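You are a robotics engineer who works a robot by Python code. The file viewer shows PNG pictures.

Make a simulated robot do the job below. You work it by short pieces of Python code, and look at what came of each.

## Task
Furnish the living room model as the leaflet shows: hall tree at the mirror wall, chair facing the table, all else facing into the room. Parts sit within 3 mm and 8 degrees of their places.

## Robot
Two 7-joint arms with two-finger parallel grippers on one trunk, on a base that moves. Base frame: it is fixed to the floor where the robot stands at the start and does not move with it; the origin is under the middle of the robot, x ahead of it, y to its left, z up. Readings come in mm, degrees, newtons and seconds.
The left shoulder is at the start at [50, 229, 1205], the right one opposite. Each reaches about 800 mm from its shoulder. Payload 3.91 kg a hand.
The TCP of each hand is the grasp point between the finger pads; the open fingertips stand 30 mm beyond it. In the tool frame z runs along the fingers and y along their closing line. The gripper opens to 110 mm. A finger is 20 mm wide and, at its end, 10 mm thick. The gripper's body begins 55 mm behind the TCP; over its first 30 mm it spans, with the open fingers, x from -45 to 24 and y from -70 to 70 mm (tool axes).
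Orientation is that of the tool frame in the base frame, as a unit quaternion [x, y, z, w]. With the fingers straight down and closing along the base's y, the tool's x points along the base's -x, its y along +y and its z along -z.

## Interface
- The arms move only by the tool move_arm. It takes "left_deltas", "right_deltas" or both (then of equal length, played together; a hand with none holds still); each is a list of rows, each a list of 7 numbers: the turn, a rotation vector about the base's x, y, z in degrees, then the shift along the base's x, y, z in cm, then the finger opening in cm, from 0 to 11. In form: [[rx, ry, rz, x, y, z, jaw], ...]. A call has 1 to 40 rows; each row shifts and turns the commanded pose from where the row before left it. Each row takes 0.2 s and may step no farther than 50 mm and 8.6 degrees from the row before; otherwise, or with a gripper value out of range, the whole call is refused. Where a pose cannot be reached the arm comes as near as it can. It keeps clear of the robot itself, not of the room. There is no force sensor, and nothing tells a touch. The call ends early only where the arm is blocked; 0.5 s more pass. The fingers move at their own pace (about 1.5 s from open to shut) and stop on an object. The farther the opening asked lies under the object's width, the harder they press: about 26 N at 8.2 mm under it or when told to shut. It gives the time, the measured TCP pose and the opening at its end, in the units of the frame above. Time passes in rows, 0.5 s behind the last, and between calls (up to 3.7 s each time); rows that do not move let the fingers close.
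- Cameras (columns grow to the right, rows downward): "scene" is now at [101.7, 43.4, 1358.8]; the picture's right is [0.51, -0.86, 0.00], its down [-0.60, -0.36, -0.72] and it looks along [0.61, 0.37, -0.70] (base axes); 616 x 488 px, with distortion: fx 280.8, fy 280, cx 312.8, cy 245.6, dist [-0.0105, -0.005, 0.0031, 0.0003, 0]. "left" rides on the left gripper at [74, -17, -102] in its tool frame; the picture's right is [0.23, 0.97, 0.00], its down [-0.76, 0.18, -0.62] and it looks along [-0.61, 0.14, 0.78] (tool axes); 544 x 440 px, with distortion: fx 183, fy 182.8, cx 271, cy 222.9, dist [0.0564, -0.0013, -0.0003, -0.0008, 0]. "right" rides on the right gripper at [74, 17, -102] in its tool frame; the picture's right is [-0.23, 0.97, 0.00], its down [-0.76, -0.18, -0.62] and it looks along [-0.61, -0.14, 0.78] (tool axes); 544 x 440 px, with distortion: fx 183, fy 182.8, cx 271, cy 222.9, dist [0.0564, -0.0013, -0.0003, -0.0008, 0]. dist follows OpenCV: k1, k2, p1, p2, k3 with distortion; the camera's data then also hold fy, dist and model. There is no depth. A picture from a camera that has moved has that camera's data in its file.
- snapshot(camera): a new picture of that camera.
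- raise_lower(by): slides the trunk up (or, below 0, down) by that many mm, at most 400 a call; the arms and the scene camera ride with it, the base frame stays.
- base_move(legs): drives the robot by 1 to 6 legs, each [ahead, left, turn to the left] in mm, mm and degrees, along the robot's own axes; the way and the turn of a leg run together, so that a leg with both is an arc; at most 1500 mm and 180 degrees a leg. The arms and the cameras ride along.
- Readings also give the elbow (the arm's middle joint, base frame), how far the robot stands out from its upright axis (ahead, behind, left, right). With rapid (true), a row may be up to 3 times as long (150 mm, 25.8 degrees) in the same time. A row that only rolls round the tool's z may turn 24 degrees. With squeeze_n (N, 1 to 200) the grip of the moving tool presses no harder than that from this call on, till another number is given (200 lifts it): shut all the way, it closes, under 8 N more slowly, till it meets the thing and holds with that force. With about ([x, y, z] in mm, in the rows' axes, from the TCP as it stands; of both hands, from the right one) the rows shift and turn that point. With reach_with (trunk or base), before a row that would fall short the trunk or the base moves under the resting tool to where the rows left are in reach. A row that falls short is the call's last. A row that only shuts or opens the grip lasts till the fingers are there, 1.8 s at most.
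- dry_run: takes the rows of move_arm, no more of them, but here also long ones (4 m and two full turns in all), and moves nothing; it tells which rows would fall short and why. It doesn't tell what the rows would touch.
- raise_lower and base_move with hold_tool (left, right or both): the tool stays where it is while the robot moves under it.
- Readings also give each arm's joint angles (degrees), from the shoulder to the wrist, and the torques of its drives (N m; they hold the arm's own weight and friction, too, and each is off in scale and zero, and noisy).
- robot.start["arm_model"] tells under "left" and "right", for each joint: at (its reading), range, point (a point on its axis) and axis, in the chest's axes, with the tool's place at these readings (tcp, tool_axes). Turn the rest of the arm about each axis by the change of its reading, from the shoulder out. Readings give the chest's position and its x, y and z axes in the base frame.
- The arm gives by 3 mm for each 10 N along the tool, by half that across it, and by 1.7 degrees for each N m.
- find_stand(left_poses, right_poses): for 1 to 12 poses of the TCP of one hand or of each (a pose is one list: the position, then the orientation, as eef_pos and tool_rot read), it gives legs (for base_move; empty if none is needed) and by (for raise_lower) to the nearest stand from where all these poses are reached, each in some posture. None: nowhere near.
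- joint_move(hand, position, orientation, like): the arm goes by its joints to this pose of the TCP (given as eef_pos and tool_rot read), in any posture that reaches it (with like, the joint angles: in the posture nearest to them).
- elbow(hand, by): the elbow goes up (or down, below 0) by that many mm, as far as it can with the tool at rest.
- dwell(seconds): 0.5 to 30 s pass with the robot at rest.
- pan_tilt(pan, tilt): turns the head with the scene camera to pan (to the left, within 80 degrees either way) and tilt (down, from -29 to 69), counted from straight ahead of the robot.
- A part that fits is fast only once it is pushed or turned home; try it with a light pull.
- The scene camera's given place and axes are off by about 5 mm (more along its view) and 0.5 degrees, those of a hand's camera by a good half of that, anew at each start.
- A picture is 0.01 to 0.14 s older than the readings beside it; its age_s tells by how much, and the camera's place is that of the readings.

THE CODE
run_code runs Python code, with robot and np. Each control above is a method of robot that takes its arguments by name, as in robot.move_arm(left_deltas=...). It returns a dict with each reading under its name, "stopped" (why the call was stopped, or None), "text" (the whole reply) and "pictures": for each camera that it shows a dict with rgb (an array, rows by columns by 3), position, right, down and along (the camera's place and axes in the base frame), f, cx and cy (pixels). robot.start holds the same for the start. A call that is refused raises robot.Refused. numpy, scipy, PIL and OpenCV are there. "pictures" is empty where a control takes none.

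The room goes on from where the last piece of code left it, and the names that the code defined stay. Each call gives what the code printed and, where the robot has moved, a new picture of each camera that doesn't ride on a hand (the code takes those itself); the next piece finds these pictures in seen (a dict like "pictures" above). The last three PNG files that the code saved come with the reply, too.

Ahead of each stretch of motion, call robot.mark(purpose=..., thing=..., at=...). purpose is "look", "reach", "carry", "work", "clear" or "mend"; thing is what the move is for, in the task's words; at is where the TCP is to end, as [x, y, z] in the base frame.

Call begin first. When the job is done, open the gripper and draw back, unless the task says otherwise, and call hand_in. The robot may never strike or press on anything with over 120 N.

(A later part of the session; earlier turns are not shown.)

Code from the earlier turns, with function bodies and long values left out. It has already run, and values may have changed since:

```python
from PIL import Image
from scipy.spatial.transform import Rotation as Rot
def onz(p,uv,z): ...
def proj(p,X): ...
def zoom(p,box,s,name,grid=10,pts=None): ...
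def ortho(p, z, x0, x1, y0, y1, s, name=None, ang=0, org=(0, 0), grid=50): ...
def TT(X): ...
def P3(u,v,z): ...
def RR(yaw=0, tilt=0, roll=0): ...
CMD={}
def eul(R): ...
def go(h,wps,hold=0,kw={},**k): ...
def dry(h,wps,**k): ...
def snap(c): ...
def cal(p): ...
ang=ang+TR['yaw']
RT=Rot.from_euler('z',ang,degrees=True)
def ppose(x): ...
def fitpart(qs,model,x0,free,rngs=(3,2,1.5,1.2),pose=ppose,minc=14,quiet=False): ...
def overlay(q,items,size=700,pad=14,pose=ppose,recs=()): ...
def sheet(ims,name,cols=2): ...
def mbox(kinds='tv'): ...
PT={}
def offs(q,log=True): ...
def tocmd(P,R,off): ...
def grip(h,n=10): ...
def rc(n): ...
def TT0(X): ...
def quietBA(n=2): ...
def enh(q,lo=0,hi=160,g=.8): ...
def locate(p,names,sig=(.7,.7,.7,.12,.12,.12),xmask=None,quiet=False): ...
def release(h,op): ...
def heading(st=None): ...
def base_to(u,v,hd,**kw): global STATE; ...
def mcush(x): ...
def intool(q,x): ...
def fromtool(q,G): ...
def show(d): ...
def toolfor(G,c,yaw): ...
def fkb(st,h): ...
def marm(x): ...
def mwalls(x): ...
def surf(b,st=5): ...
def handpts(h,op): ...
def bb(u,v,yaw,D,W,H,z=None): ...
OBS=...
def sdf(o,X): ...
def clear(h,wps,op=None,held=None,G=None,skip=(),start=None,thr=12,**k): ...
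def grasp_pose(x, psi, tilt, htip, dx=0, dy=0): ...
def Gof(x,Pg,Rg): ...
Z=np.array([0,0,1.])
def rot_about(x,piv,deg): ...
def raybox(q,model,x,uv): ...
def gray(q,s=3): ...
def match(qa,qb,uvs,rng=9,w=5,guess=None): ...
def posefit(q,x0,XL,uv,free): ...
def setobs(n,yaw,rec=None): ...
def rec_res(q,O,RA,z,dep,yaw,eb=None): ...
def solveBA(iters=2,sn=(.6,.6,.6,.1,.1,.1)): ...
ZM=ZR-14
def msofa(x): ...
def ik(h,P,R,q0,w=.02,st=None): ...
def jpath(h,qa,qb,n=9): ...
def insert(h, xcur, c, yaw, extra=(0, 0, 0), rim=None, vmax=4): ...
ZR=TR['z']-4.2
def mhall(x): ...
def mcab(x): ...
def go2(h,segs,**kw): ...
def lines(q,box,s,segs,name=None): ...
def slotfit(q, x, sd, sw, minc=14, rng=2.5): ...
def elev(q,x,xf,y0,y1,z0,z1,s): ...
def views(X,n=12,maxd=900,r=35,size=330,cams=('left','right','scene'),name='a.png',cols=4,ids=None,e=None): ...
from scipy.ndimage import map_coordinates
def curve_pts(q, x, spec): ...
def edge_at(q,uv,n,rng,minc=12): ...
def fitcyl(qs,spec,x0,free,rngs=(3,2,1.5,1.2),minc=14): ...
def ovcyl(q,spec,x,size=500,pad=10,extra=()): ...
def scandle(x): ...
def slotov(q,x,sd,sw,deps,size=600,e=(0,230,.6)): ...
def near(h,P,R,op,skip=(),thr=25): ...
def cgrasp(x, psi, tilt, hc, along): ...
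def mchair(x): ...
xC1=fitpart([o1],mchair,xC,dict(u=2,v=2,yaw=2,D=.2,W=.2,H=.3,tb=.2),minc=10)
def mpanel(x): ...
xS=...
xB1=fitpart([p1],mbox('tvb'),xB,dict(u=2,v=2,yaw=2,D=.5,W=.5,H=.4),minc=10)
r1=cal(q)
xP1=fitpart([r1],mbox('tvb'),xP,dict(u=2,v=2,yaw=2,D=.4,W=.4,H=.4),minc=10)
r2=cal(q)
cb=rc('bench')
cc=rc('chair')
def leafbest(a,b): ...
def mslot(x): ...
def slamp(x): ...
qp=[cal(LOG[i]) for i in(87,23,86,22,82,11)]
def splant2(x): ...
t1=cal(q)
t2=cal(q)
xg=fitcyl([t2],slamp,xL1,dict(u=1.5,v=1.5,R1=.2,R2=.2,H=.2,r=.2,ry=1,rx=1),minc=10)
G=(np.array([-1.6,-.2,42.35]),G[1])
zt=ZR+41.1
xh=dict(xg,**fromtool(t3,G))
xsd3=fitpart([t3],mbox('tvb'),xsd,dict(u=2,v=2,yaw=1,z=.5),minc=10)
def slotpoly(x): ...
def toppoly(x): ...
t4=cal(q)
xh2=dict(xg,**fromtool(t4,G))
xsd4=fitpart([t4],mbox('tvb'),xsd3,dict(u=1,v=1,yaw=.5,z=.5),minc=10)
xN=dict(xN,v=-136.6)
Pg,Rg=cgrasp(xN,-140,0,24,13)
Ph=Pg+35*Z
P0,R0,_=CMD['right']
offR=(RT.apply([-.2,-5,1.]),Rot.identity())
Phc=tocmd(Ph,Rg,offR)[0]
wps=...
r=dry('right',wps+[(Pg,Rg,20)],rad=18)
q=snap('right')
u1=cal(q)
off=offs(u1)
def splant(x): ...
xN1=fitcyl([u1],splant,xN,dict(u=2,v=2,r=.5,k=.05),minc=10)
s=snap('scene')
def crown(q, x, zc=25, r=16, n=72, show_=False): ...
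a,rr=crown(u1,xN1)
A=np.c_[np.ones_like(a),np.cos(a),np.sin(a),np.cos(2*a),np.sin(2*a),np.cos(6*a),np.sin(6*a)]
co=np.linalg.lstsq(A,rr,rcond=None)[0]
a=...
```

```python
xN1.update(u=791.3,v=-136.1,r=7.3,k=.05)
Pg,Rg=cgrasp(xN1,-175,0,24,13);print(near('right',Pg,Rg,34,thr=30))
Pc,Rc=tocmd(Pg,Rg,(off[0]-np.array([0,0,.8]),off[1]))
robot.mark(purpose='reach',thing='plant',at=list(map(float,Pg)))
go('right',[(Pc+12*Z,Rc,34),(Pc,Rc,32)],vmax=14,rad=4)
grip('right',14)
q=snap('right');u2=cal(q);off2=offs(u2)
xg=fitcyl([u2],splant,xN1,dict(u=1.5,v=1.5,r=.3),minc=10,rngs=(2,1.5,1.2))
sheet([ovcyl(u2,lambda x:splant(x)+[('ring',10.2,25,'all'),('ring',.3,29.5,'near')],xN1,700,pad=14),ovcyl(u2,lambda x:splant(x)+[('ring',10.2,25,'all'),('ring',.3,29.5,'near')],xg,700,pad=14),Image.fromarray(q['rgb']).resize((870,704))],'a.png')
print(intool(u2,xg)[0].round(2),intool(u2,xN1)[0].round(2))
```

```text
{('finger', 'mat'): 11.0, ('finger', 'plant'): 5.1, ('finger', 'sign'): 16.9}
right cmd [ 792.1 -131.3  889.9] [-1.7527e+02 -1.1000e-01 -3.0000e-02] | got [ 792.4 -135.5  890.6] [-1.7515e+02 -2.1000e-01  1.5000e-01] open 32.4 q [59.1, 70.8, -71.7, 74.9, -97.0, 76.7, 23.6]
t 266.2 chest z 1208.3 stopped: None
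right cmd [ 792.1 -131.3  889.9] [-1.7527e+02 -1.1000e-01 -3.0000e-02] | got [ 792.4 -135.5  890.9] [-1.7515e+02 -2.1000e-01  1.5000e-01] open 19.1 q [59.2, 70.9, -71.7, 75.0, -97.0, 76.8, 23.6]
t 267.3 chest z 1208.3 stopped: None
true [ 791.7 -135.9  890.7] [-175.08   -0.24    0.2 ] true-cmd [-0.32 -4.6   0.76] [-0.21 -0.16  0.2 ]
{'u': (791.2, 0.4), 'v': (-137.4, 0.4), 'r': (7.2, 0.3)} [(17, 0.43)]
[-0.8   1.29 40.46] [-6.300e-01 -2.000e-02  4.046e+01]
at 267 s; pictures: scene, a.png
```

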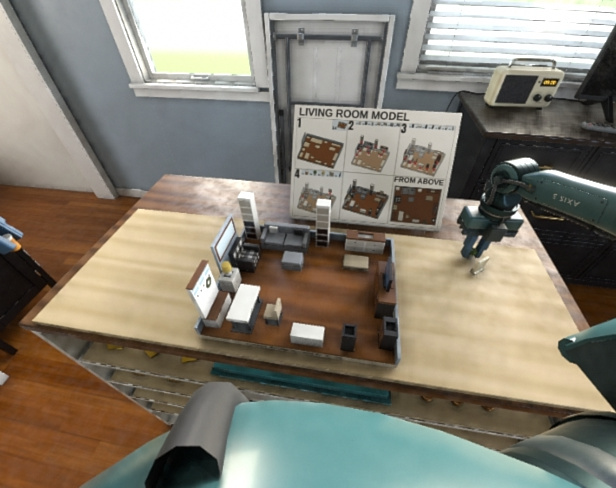

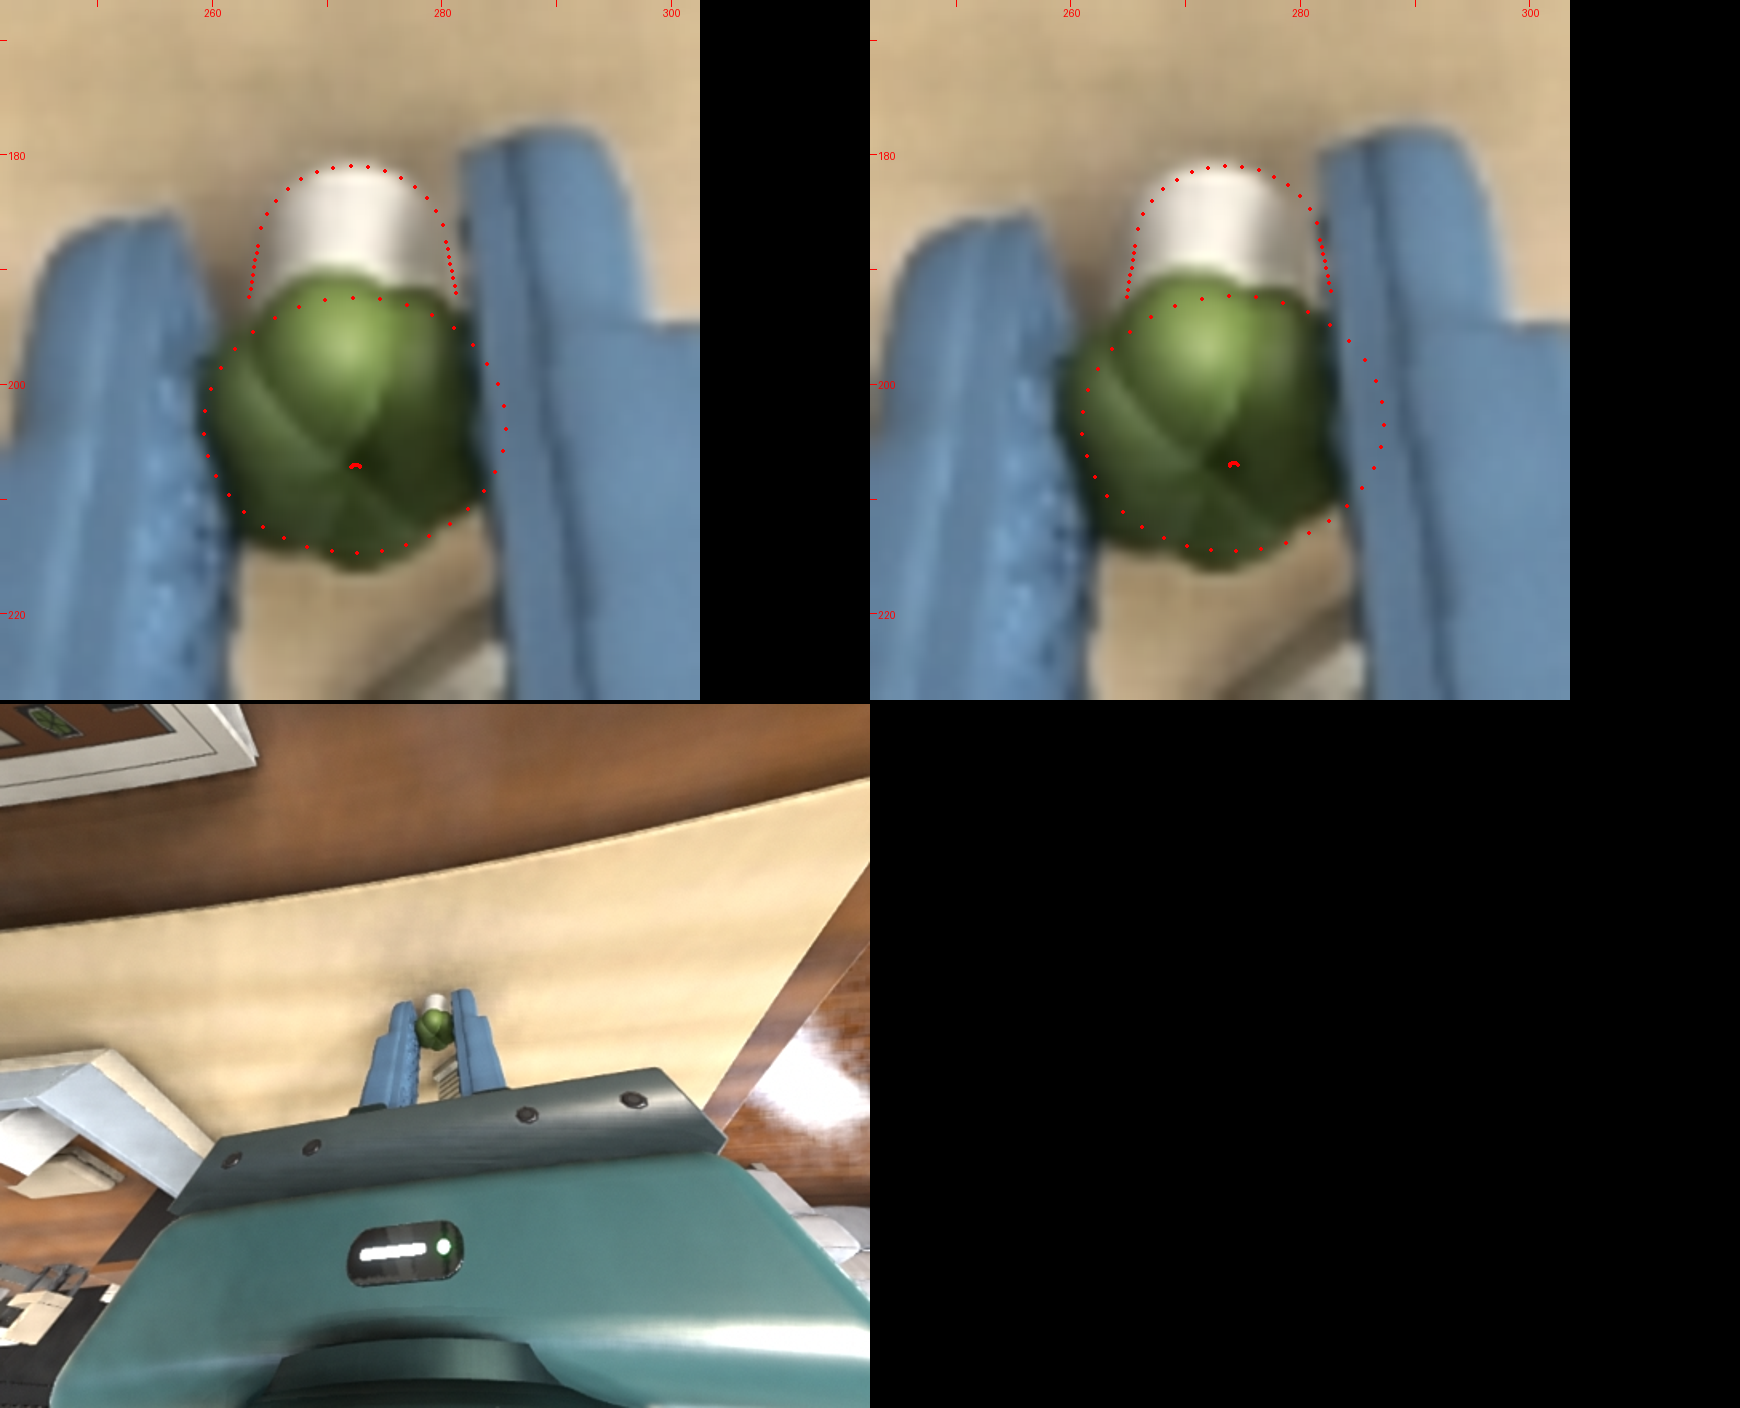

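```python
xg=dict(xN1);G=intool(u2,xg);G=(np.array([-.5,-.2,40.46]),G[1])
cp=rc('pstand');zt=ZR+55.5;offR=(RT.apply([-.6,-4.7,.9]),Rot.identity())
yawN=-180+175.08
Pt,Rt=toolfor(G,[cp[0],cp[1],zt+6.5],yawN);Pt,Rt=tocmd(Pt,Rt,offR);print(TT(Pt),eul(Rt))
P0,R0,_=CMD['right']
wps=[(P0+85*Z,R0,0),(P3(590,0,1015),R0,0),(Pt+38*Z+RT.apply([8,-22,0]),Rt,0),(Pt,Rt,0)]
clear('right',wps,op=19,held='plant',G=G,thr=40,rad=25,v0=.15)
r=dry('right',wps,rad=25);assert 'every row' in r['text']
robot.mark(purpose='carry',thing='plant',at=list(map(float,Pt-10*Z)))
go('right',wps,rad=25,v0=.15)
q=snap('right');u3=cal(q);offs(u3)
xh=dict(xg,**fromtool(u3,G));show(xh)
xps=dict(xP1,u=cp[0],v=cp[1],z=ZR,yaw=0,D=23.5,W=23.6,H=55.5,sd=16.5,sw=16.5)
xps3=fitpart([u3],mbox('tvb'),xps,dict(u=2,v=2,yaw=1,z=.5),minc=10)
sheet([ovcyl(enh(u3,0,220,.7),lambda x:splant(x)+[('ring',10.2,25,'all')],xh,860,pad=30,extra=[slotpoly(xps3),toppoly(xps3)]),Image.fromarray(q['rgb']).resize((870,704))],'a.png')
```

```text
[514.2 147.7 965.8] [-180.     -0.24    0.2 ]
15 rows; near: {('finger', 'mat'): (11.7, 1), ('finger', 'sign'): (17.9, 1), ('held', 'mat'): (1.2, 1), ('held', 'sign'): (20.2, 3), ('finger', 'tv'): (28.3, 11), ('held', 'tv'): (27.6, 11), ('held', 'pstand'): (5.8, 15), ('finger', 'pstand'): (16.3, 15)}
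15 every row is in reach
right cmd [514.2 147.7 965.8] [-180.     -0.24    0.2 ] | got [513.1 142.8 968. ] [ 1.7987e+02 -4.4000e-01  1.7000e-01] open 19.1 q [65.7, 46.5, -75.4, 132.9, -104.8, 99.0, 108.4]
t 270.7 chest z 1206.4 stopped: None
true [513.  142.9 967.7] [179.9   -0.44   0.21] true-cmd [-1.25 -4.85  1.94] [-0.01 -0.2  -0.1 ]
{'u': 512.77, 'v': 142.91, 'z': 927.26, 'yaw': -5.02, 'r': 7.3, 'H': 34.0, 'R': 11.0, 'hc': 26.0, 'k': 0.05, 'ry': -0.2, 'rx': 0.01}
{'u': (512.7, 0.3), 'v': (142.8, 0.2), 'yaw': (-0.1, 0.8), 'z': (864.3, 0.5)} [(51, 0.35)]
at 271 s; pictures: scene, a.png
```

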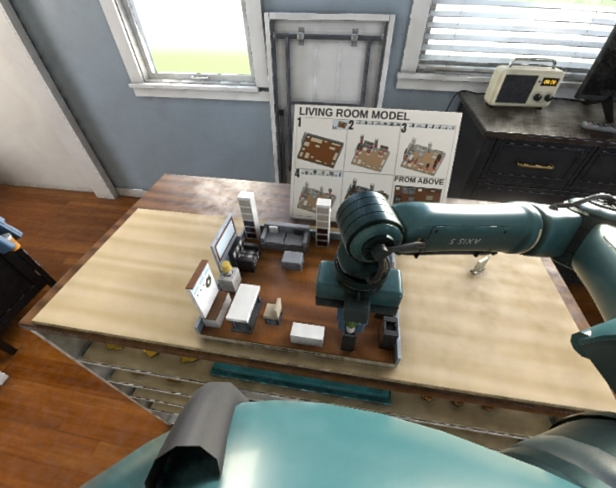

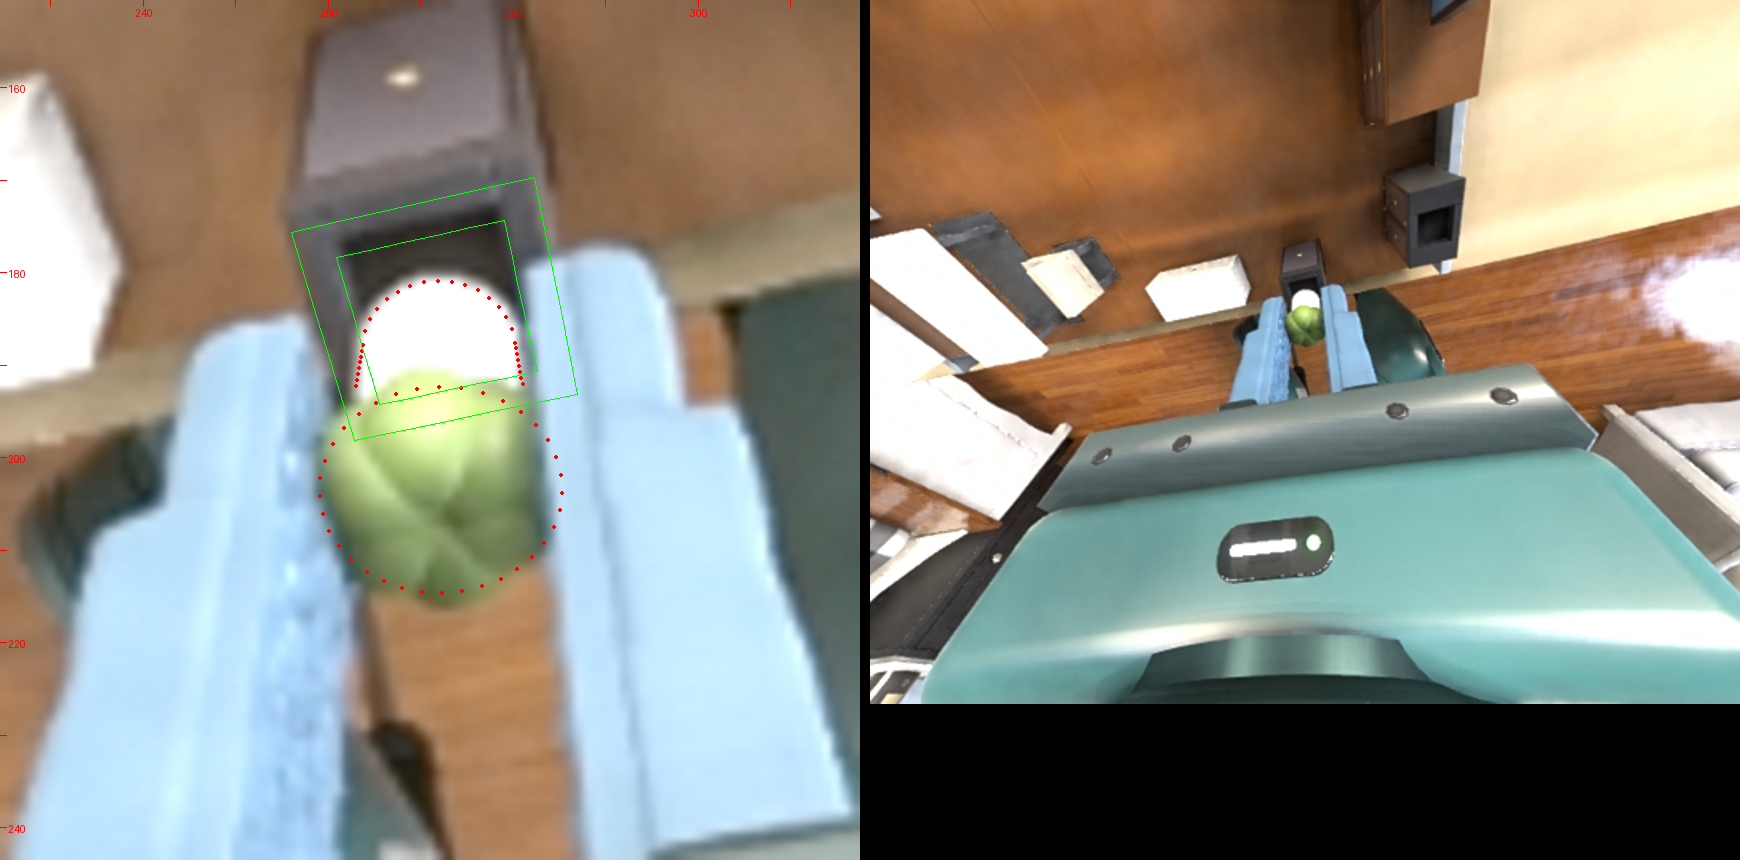

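```python
ce=rc('endt');xen=dict(PT['endt'],u=ce[0],v=ce[1],z=ZR,yaw=90,D=23.6,W=35.3,H=57,sd=16.4,sw=16.4)
xen3=fitpart([u3],mbox('tvb'),xen,dict(u=2,v=2,yaw=1,z=1),minc=8);print(ce)
xx=fitpart([u3],mbox('tvb'),dict(xB1,u=cb[0],v=cb[1],z=ZR,yaw=0,D=25.6,W=57.6),dict(u=2,v=2,yaw=1,z=1));print(cb)
xx=fitpart([u3],mchair,dict(xC1,u=cc[0],v=cc[1],z=ZR,yaw=90),dict(u=2,v=2,yaw=1,z=1));print(cc)
u3e=enh(u3,0,120,.8)
slotfit(u3e,dict(xps,u=514,v=143),16.5,16.5,minc=10,rng=2)
x_=dict(xps,u=514.2,v=143)
sheet([ovcyl(u3e,splant,xh,860,pad=24,extra=[slotpoly(x_),toppoly(x_)]),overlay(u3e,[(mbox('tvb'),xen3),(mslot,xen3)],size=860)],'a.png')
```

```text
{'u': (533.5, 0.2), 'v': (74.1, 0.2), 'yaw': (89.9, 0.4), 'z': (864.2, 0.5)} [(105, 0.18)]
[532.76343762  74.09742394 864.13617642]
{'u': (515.0, 0.3), 'v': (217.0, 0.3), 'yaw': (-0.2, 0.4), 'z': (864.1, 0.6)} [(93, 0.18)]
[514.33499487 217.01885734 864.13617642]
{'u': (544.9, 0.2), 'v': (288.1, 0.6), 'yaw': (90.1, 0.5), 'z': (865.5, 0.6)} [(135, 0.2)]
[544.31156474 288.81961832 864.13617642]
{'y-': (-8.2, 3), 'x+': (8.8, 11), 'y+': (7.8, 10), 'x-': (-10.2, 2)}
at 271 s; pictures: a.png
```

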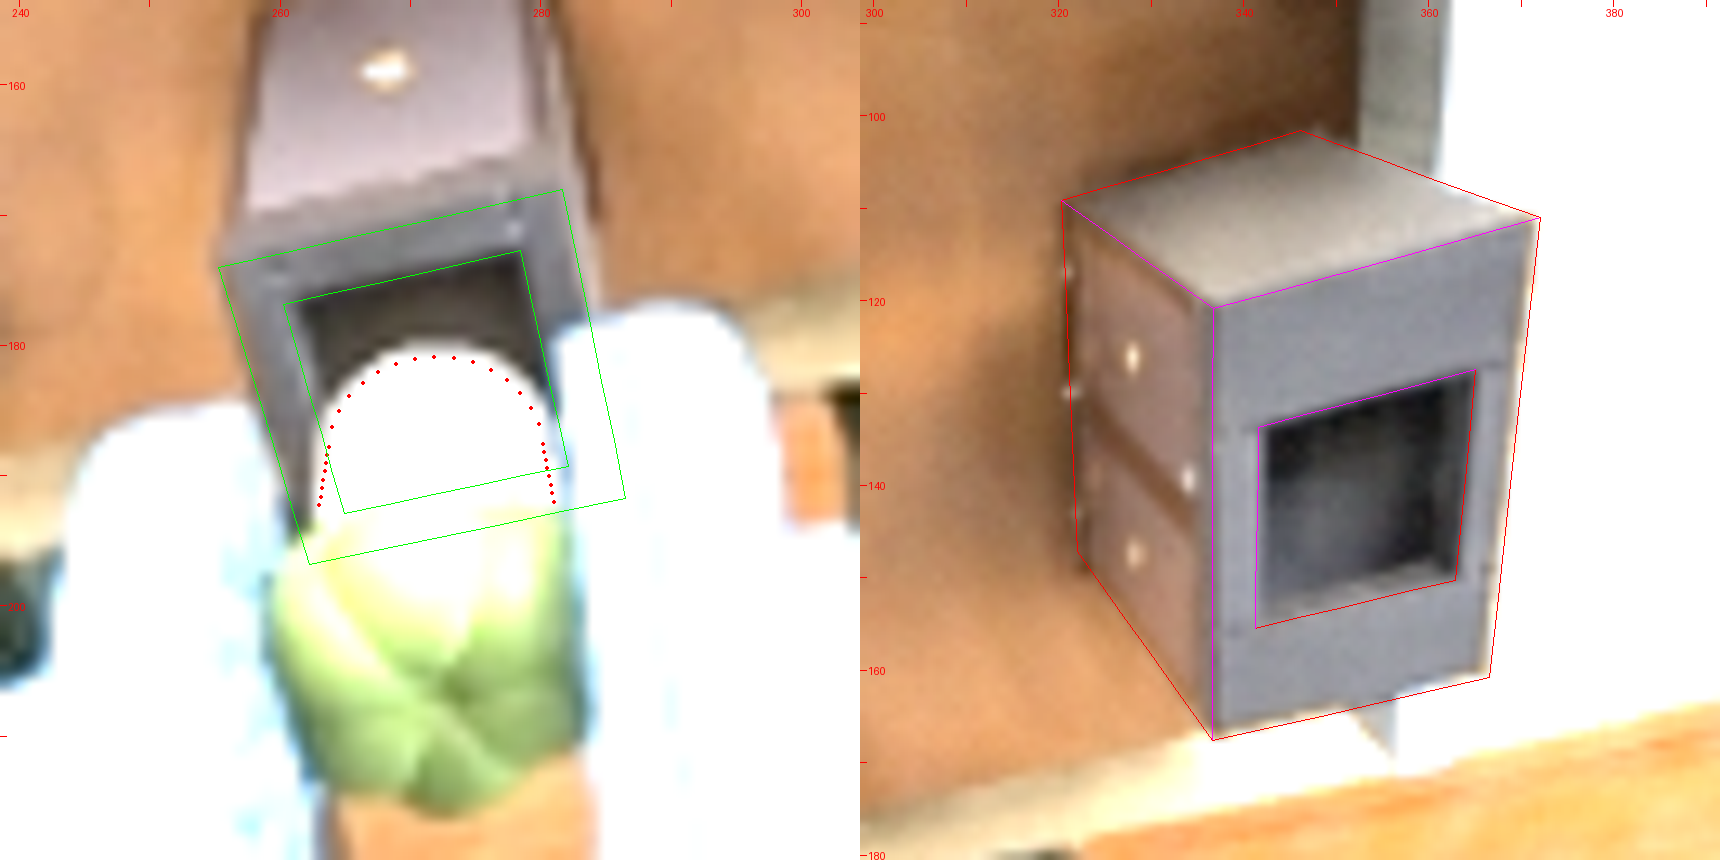

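```python
xi=dict(xh,u=513.05)
insert('right',xi,[514.25,142.85,zt-4],xi['yaw'],extra=(0,0,-.5),rim=7,vmax=3.5)
q=snap('right');u4=cal(q);offs(u4)
xh2=dict(xg,**fromtool(u4,G));show(xh2)
print(match(u3,u4,[(272,206),(270,191),(273,215)],rng=4,w=4).round(2))
x_=dict(xps,u=514.2,v=142.85)
sheet([ovcyl(enh(u4,0,200,.7),splant,xh2,860,pad=24,extra=[slotpoly(x_),toppoly(x_)]),zoom(enh(u4,0,220,.7),(245,160,305,220),14,'/tmp/t.jpg')],'a.png')
```

```text
move [  1.2   -0.06 -12.04] yaw 0.0
right cmd [515.4 147.6 953.7] [-180.     -0.24    0.2 ] | got [514.8 143.  955.5] [ 1.7987e+02 -5.7000e-01  8.0000e-02] open 19.1 q [64.3, 46.9, -76.4, 132.3, -107.0, 97.6, 107.4]
t 272.2 chest z 1206.4 stopped: None
true [514.4 142.7 955.6] [ 1.7998e+02 -5.3000e-01  6.0000e-02] true-cmd [-0.99 -4.9   1.89] [ 0.14 -0.28 -0.02]
{'u': 514.28, 'v': 142.9, 'z': 915.17, 'yaw': -4.94, 'r': 7.3, 'H': 34.0, 'R': 11.0, 'hc': 26.0, 'k': 0.05, 'ry': -0.27, 'rx': 0.16}
[[ 0.    0.    0.97]
 [ 0.   -0.33  0.98]
 [ 0.    0.    0.97]]
at 272 s; pictures: scene, a.png
```

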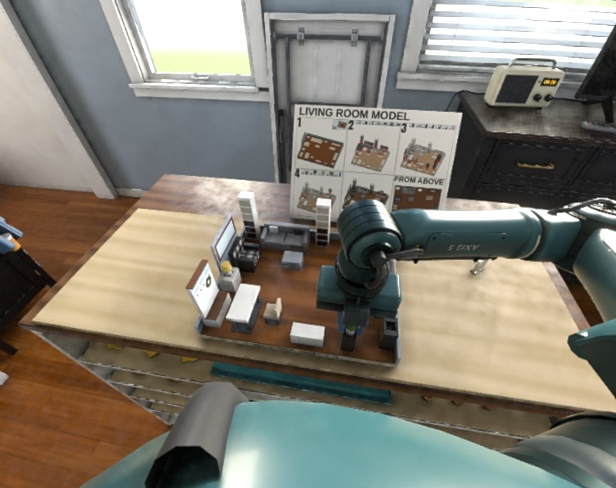

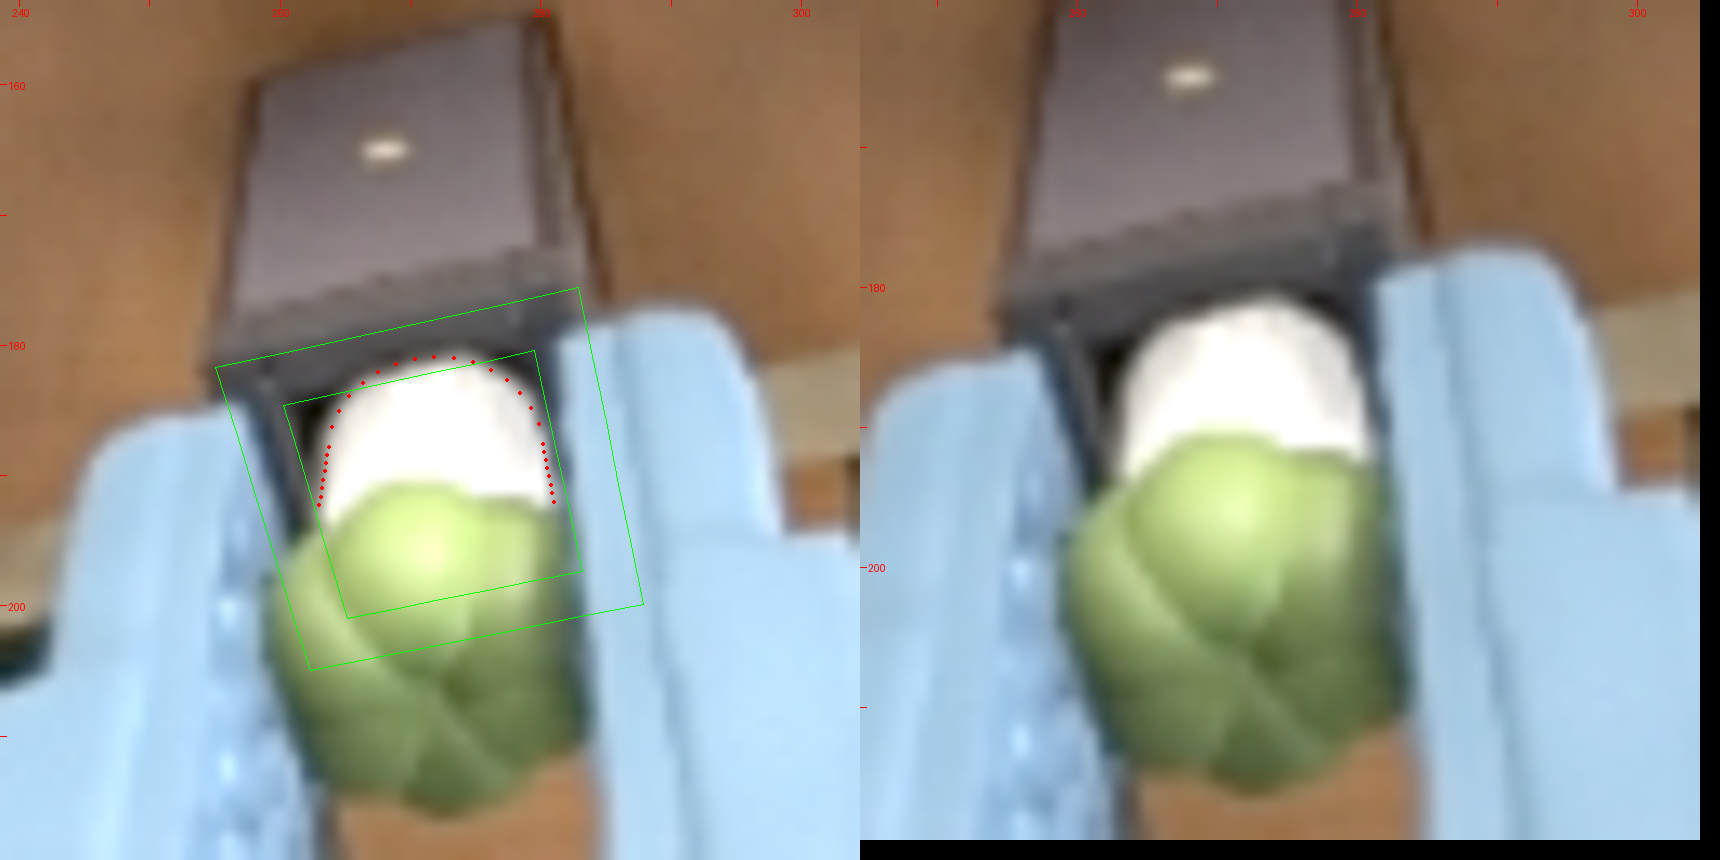

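```python
OBS['plant'].update(u=cp[0],v=cp[1],z=zt-4)
xS=fitpart([r1,r2,t1,t2],mpanel,xS,dict(u=2,v=2,yaw=2,D=.5,W=.5,H=.5,D2=.5,W2=.5,t2=1),minc=8);xS['z0']=xS['t2']
Pg,Rg=grasp_pose(xS,xS['yaw']-270,0,17);Ph=Pg+38*Z;print(TT(Pg),eul(Rg))
P0,R0,_=CMD['right'];offR=(RT.apply([-.5,-4.7,1.2]),Rot.identity());Phc=tocmd(Ph,Rg,offR)[0]
wps=[(P0+50*Z,R0,31),(P3(560,50,1025),RR(-190),31),(P3(715,-105,990),RR(-225),24),(Phc,Rg,24)]
clear('right',wps,start=[P0,R0,31],thr=30,rad=20,v0=.3)
r=dry('right',wps+[(Pg,Rg,20)],rad=20);assert 'every row' in r['text']
robot.mark(purpose='clear',thing='plant',at=list(map(float,P0+50*Z)))
release('right',31)
robot.mark(purpose='reach',thing='sign',at=list(map(float,Pg)))
go('right',wps,rad=20,v0=.25)
q=snap('right');v1=cal(q);off=offs(v1)
xS1=fitpart([v1],mpanel,xS,dict(u=2,v=2,yaw=2,D=.3,W=.3,H=.3,D2=.3,W2=.3),minc=8)
s=snap('scene')
sheet([overlay(enh(v1,0,255,1.5),[(mpanel,xS1)]),Image.fromarray(q['rgb']).resize((870,704)),zoom(enh(s,0,220,.8),(325,300,405,365),9,'/tmp/t.jpg'),overlay(enh(t2,0,255,1.3),[(mpanel,xS)],size=600)],'a.png')
```

```text
{'u': (749.0, 0.1), 'v': (-144.6, 0.1), 'yaw': (37.0, 0.3), 'D': (4.7, 0.3), 'W': (33.2, 0.2), 'H': (42.3, 0.2), 'D2': (13.9, 0.3), 'W2': (33.6, 0.2), 't2': (5.7, 0.6)} [(69, 0.39), (84, 0.37), (97, 0.2), (109, 0.44)]
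[ 749.  -144.6  897.2] [126.99  -0.     0.  ]
14 rows; near: {('finger', 'pstand'): (8.1, 1), ('finger', 'plant'): (0.5, 1), ('finger', 'sign'): (12.0, 14)}
14 every row is in reach
right cmd [515.4 147.6 953.7] [-180.     -0.24    0.2 ] | got [515.7 141.2 954.8] [ 1.7987e+02 -4.5000e-01  6.0000e-02] open 30.9 q [64.2, 46.9, -76.5, 132.3, -107.2, 97.5, 107.4]
t 272.8 chest z 1206.3 stopped: None
right cmd [ 749.5 -139.9  934. ] [126.99  -0.     0.  ] | got [ 748.  -144.1  933.9] [127.11  -0.36  -0.  ] open 23.7 q [57.3, 81.0, -67.0, 90.0, -95.2, 80.7, 86.5]
t 276.1 chest z 1205.0 stopped: None
true [ 748.2 -144.   934.4] [127.18  -0.37   0.  ] true-cmd [-1.29 -4.09  0.39] [-0.29 -0.22  0.2 ]
{'u': (749.6, 0.2), 'v': (-144.3, 0.2), 'yaw': (37.1, 0.6), 'D': (4.6, 0.2), 'W': (33.2, 0.3), 'H': (42.2, 0.3), 'D2': (14.0, 0.2), 'W2': (33.6, 0.3)} [(84, 0.28)]
at 276 s; pictures: scene, a.png
```

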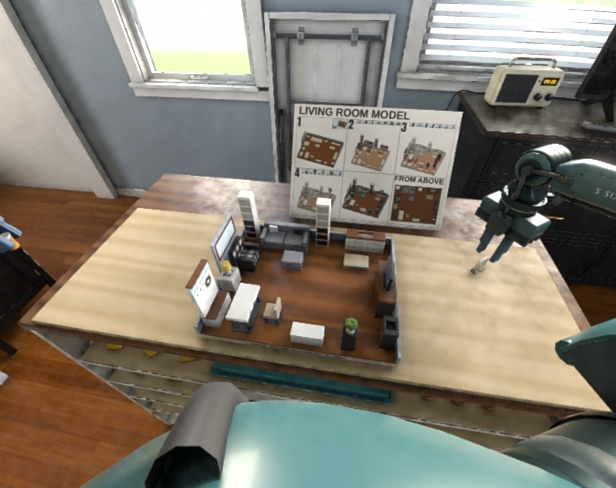

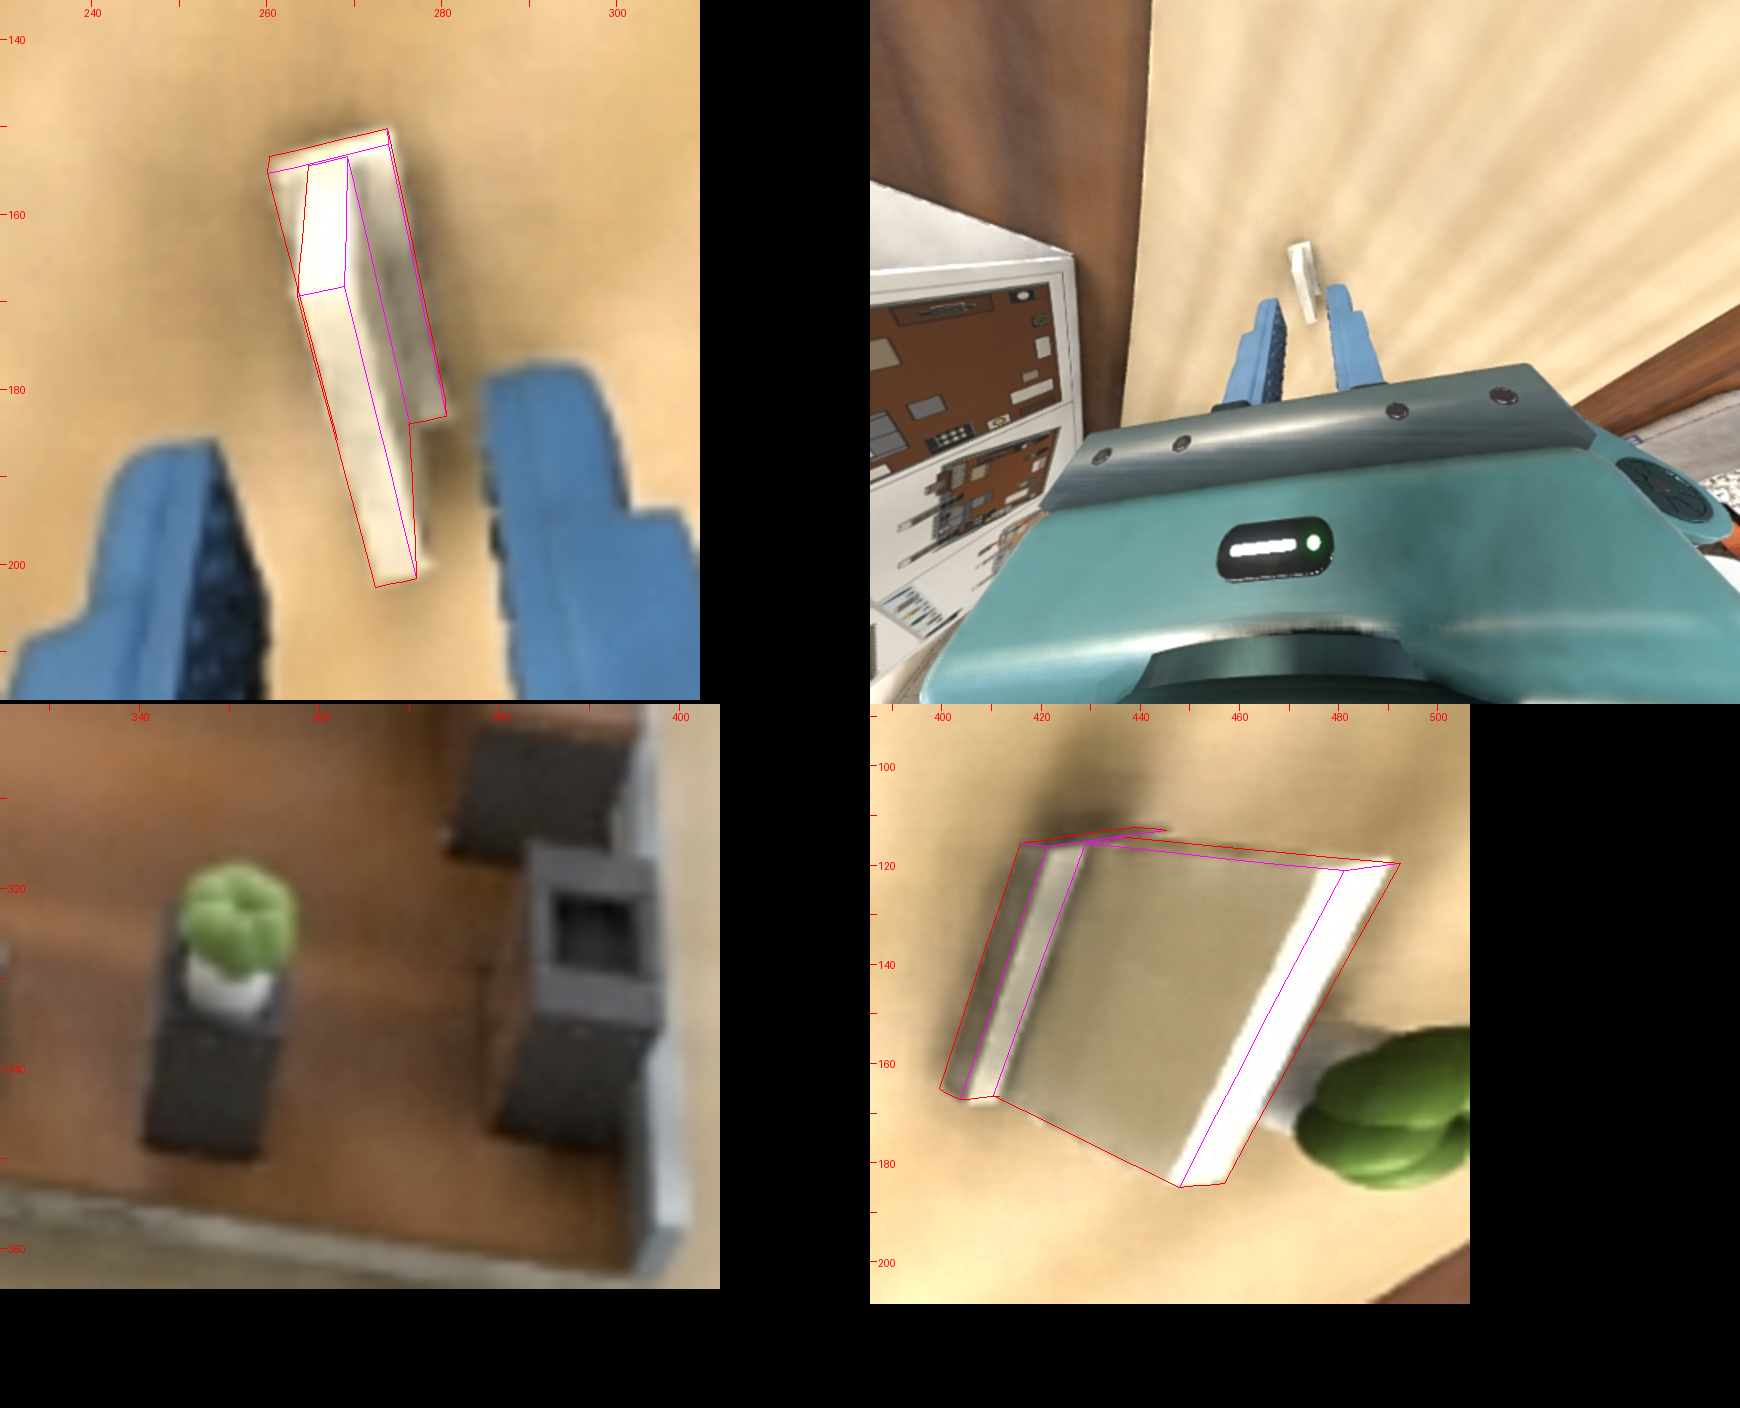

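```python
xSt=fitpart([t2],mpanel,dict(xS,D=5.8,H=41.4,u=748.3),dict(u=2,v=2,yaw=1,D=.5,W=.5,H=.7,D2=.3,W2=.3,t2=1),minc=8)
xS1=fitpart([enh(v1,60,255,1.6)],mpanel,dict(xS1,D=5.8,H=xSt['H'],t2=xSt['t2'],z0=xSt['t2'],u=749.3,v=-144.6,yaw=37.7),dict(u=1,v=1,yaw=1,D=.2,W=.3,D2=.2,W2=.3),minc=8,rngs=(2,1.5,1.2))
Pg,Rg=grasp_pose(xS1,xS1['yaw']-270,0,17)
Pc,Rc=tocmd(Pg,Rg,off)
robot.mark(purpose='reach',thing='sign',at=list(map(float,Pg)))
go('right',[(Pc,Rc,18)],vmax=18)
grip('right',18)
q=snap('right');v2=cal(q);off2=offs(v2)
xg=fitpart([v2],mpanel,xS1,dict(u=1.5,v=1.5,yaw=.7,ry=.4,rx=.3,D=.2,W=.3,H=.3,D2=.2,W2=.2),minc=8)
G=intool(v2,xg);print(G[0].round(2),intool(v2,xS1)[0].round(2))
sheet([overlay(enh(v2,0,255,1.5),[(mpanel,xg)]),Image.fromarray(q['rgb']).resize((870,704)),overlay(enh(v1,0,255,1.5),[(mpanel,xS1)])],'a.png')
```

```text
{'u': (748.8, 0.2), 'v': (-144.4, 0.1), 'yaw': (37.6, 0.4), 'D': (5.5, 0.4), 'W': (33.5, 0.2), 'H': (41.3, 0.3), 'D2': (13.9, 0.3), 'W2': (33.6, 0.2), 't2': (5.8, 1.0)} [(112, 0.14)]
{'u': (749.2, 0.2), 'v': (-144.4, 0.2), 'yaw': (37.6, 0.6), 'D': (5.7, 0.2), 'W': (33.2, 0.3), 'D2': (13.8, 0.2), 'W2': (33.6, 0.3)} [(70, 0.27)]
right cmd [ 750.5 -140.3  896.8] [127.35   0.37  -0.  ] | got [ 749.6 -145.1  897.3] [1.2725e+02 1.1000e-01 4.0000e-02] open 17.7 q [55.6, 79.0, -71.3, 86.9, -95.4, 74.6, 85.5]
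t 277.4 chest z 1207.3 stopped: None
right cmd [ 750.5 -140.3  896.8] [127.35   0.37  -0.  ] | got [ 749.7 -145.7  897.4] [ 1.2725e+02 -4.0000e-02  1.1000e-01] open 5.3 q [55.6, 78.9, -71.2, 86.7, -95.4, 74.7, 85.4]
t 278.7 chest z 1207.3 stopped: None
true [ 750.  -145.5  897.8] [1.2727e+02 6.0000e-02 7.0000e-02] true-cmd [-0.51 -5.19  0.97] [-0.28 -0.13 -0.08]
{'u': (750.1, 0.2), 'v': (-144.5, 0.2), 'yaw': (37.5, 0.7), 'ry': (0.0, 0.4), 'rx': (0.0, 0.3), 'D': (5.7, 0.2), 'W': (33.2, 0.3), 'H': (41.3, 0.3), 'D2': (13.8, 0.2), 'W2': (33.6, 0.2)} [(29, 0.15)]
[-0.76 -0.71 47.58] [-1.3  -0.09 47.58]
at 279 s; pictures: scene, a.png
```

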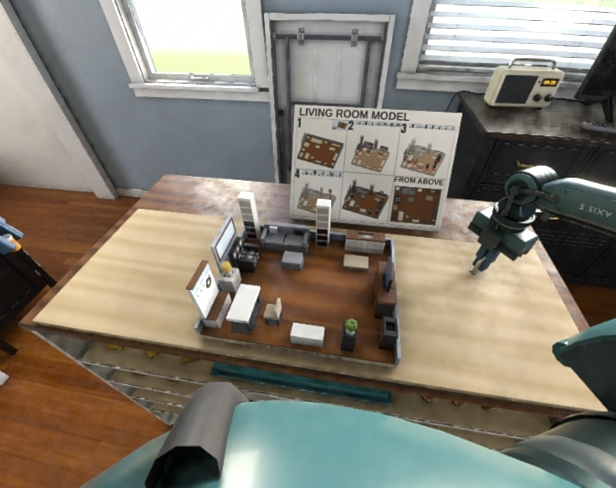

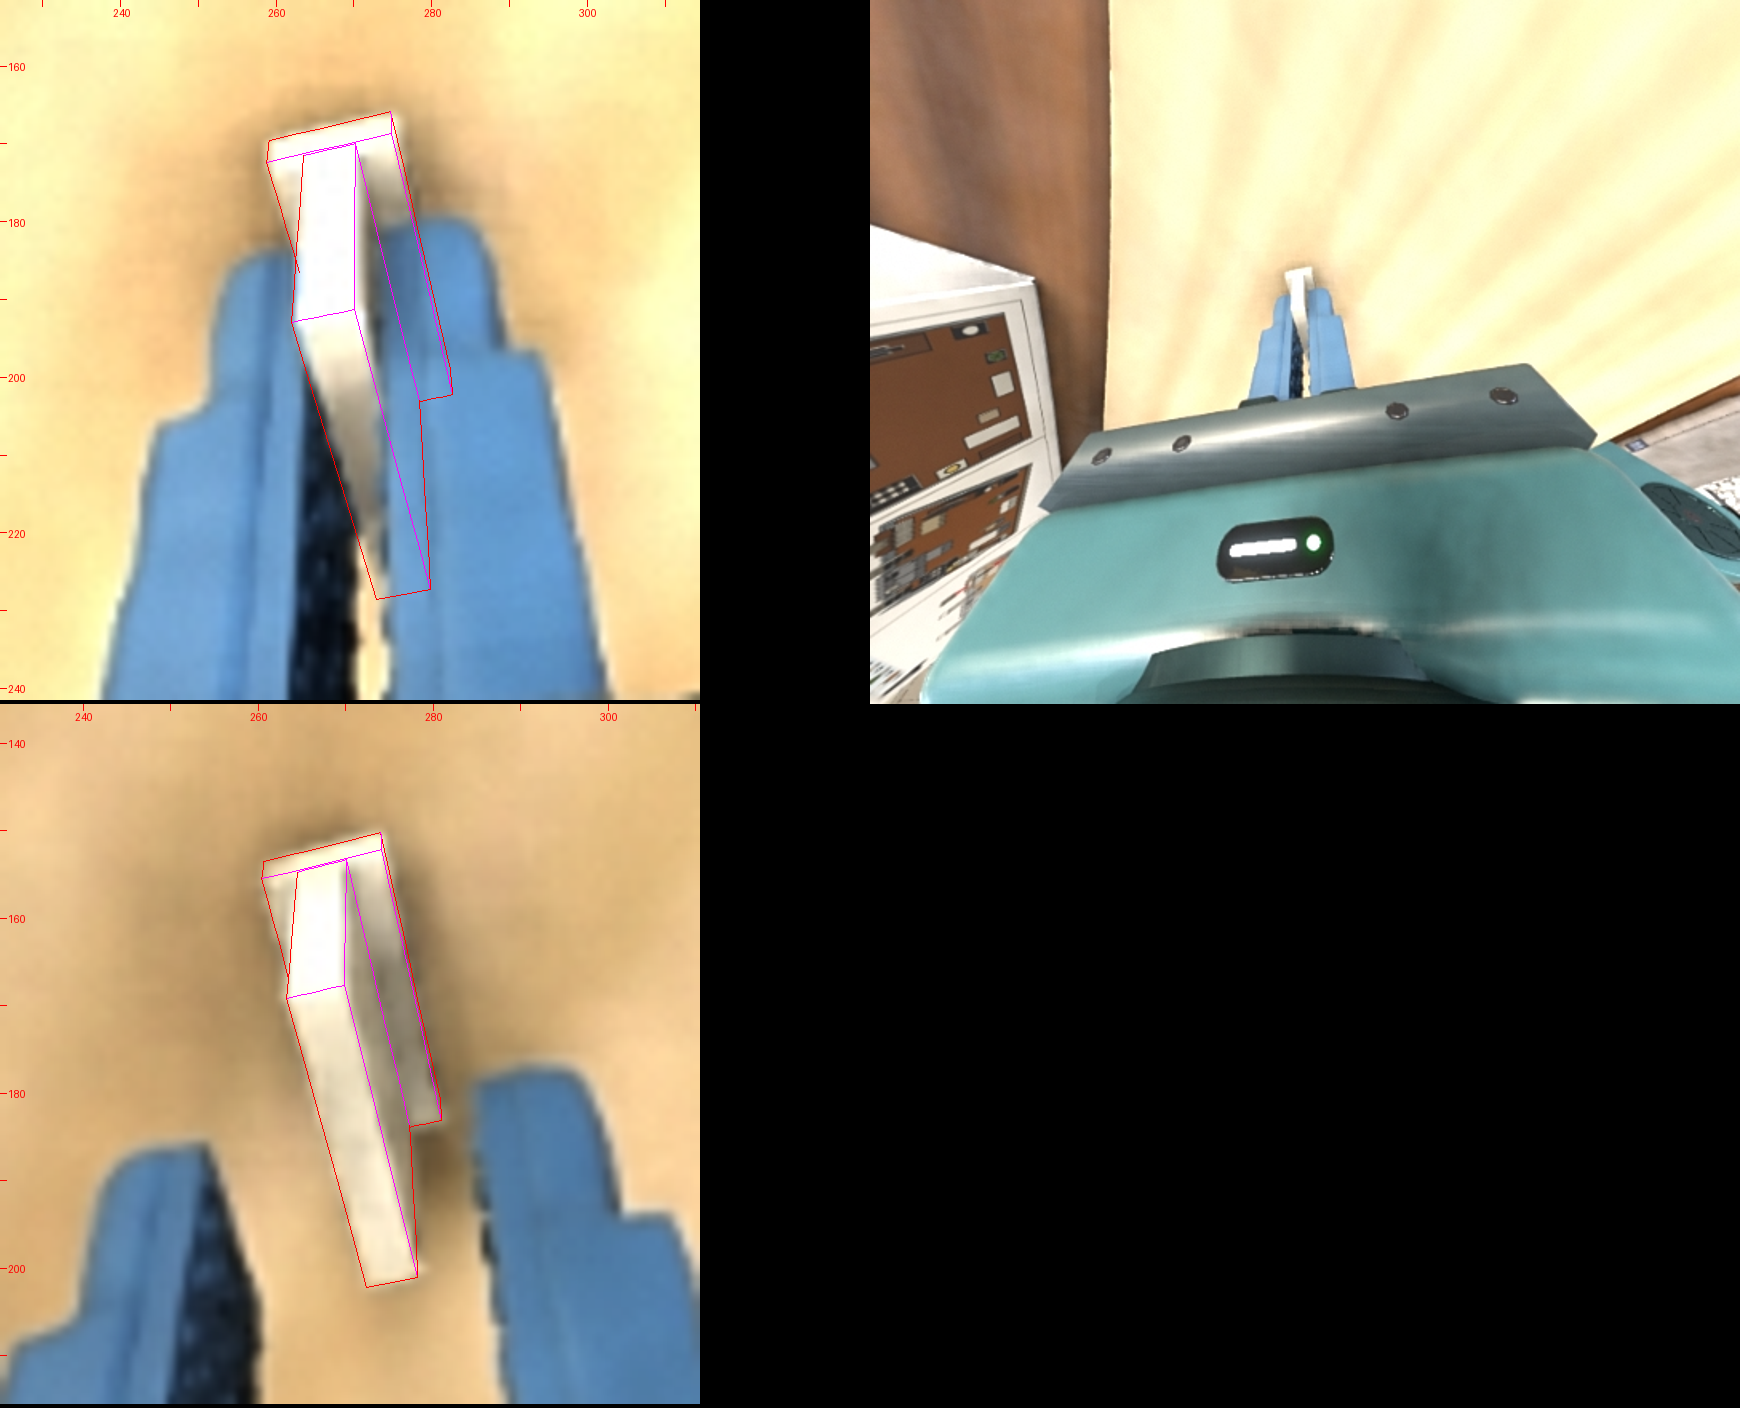

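```python
xg['yaw']=37.27;G=intool(v2,xg);G=(np.array([-.8,-.55,47.58]),G[1])
c=rc('sideboard');zt=ZR+45.6;offR=(RT.apply([-.5,-5,1.]),Rot.identity())
Pt,Rt=toolfor(G,[c[0],c[1],zt+6.5],180);Pt,Rt=tocmd(Pt,Rt,offR);print(TT(Pt),eul(Rt))
P0,R0,_=CMD['right']
wps=[(P0+60*Z,RR(-222),0),(P3(758,-20,1000),RR(-160),0),(Pt+30*Z+RT.apply([0,-10,0]),RR(-96),0),(Pt,Rt,0)]
clear('right',wps,op=6,held='sign',G=G,thr=45,rad=25,v0=.15)
r=dry('right',wps,rad=25);assert 'every row' in r['text']
robot.mark(purpose='carry',thing='sign',at=list(map(float,Pt-10*Z)))
go('right',wps,rad=25,v0=.15)
q=snap('right');v3=cal(q);offs(v3)
xh=dict(xg,**fromtool(v3,G));show(xh);show(PT['sideboard'])
xSB=dict(PT['sideboard'],u=c[0],v=c[1],z=ZR,yaw=180,H=45.6,sd=15.1,sw=34.8)
xSB=fitpart([v3],mbox('tvb'),xSB,dict(u=2,v=2,yaw=1,z=.5,D=.5,W=.5),minc=10)
sheet([overlay(enh(v3,0,255,.8),[(mpanel,xh),(mbox('tvb'),xSB),(mslot,xSB)],size=880),Image.fromarray(q['rgb']).resize((870,704)),zoom(enh(v3,0,255,.8),(245,145,305,205),14,'/tmp/t.jpg')],'a.png')
```

```text
[767.8 126.7 962.9] [-9.e+01  5.e-02  3.e-02]
21 rows; near: {('finger', 'mat'): (18.6, 1), ('held', 'mat'): (1.0, 1), ('held', 'sideboard'): (6.1, 21), ('finger', 'sideboard'): (23.7, 21), ('held', 'wallB'): (28.0, 21), ('finger', 'wallB'): (44.1, 21)}
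21 every row is in reach
right cmd [767.8 126.7 962.9] [-9.e+01  5.e-02  3.e-02] | got [766.6 120.9 962.1] [-8.982e+01 -7.000e-02  9.000e-02] open 5.4 q [72.8, 44.0, -73.0, 80.8, -102.9, 92.6, -30.4]
t 283.4 chest z 1207.3 stopped: None
true [767.1 121.  963. ] [-89.8   -0.15   0.09] true-cmd [-0.63 -5.67  0.09] [ 0.2  -0.06  0.2 ]
{'u': 766.67, 'v': 120.31, 'z': 915.41, 'yaw': -179.8, 'D': 5.69, 'W': 33.18, 'H': 41.31, 'z0': 5.84, 'D2': 13.79, 'W2': 33.57, 't2': 5.84, 'ry': 0.06, 'rx': -0.2}
{'u': 722.33, 'v': 765.09, 'z': 850.22, 'yaw': 88.52, 'D': 27.03, 'W': 90.35, 'H': 45.64, 't': 4.75}
{'u': (766.0, 0.2), 'v': (120.3, 0.3), 'yaw': (180.4, 0.4), 'z': (864.3, 0.5), 'D': (27.4, 0.2), 'W': (90.3, 0.5)} [(52, 0.13)]
at 283 s; pictures: scene, a.png
```

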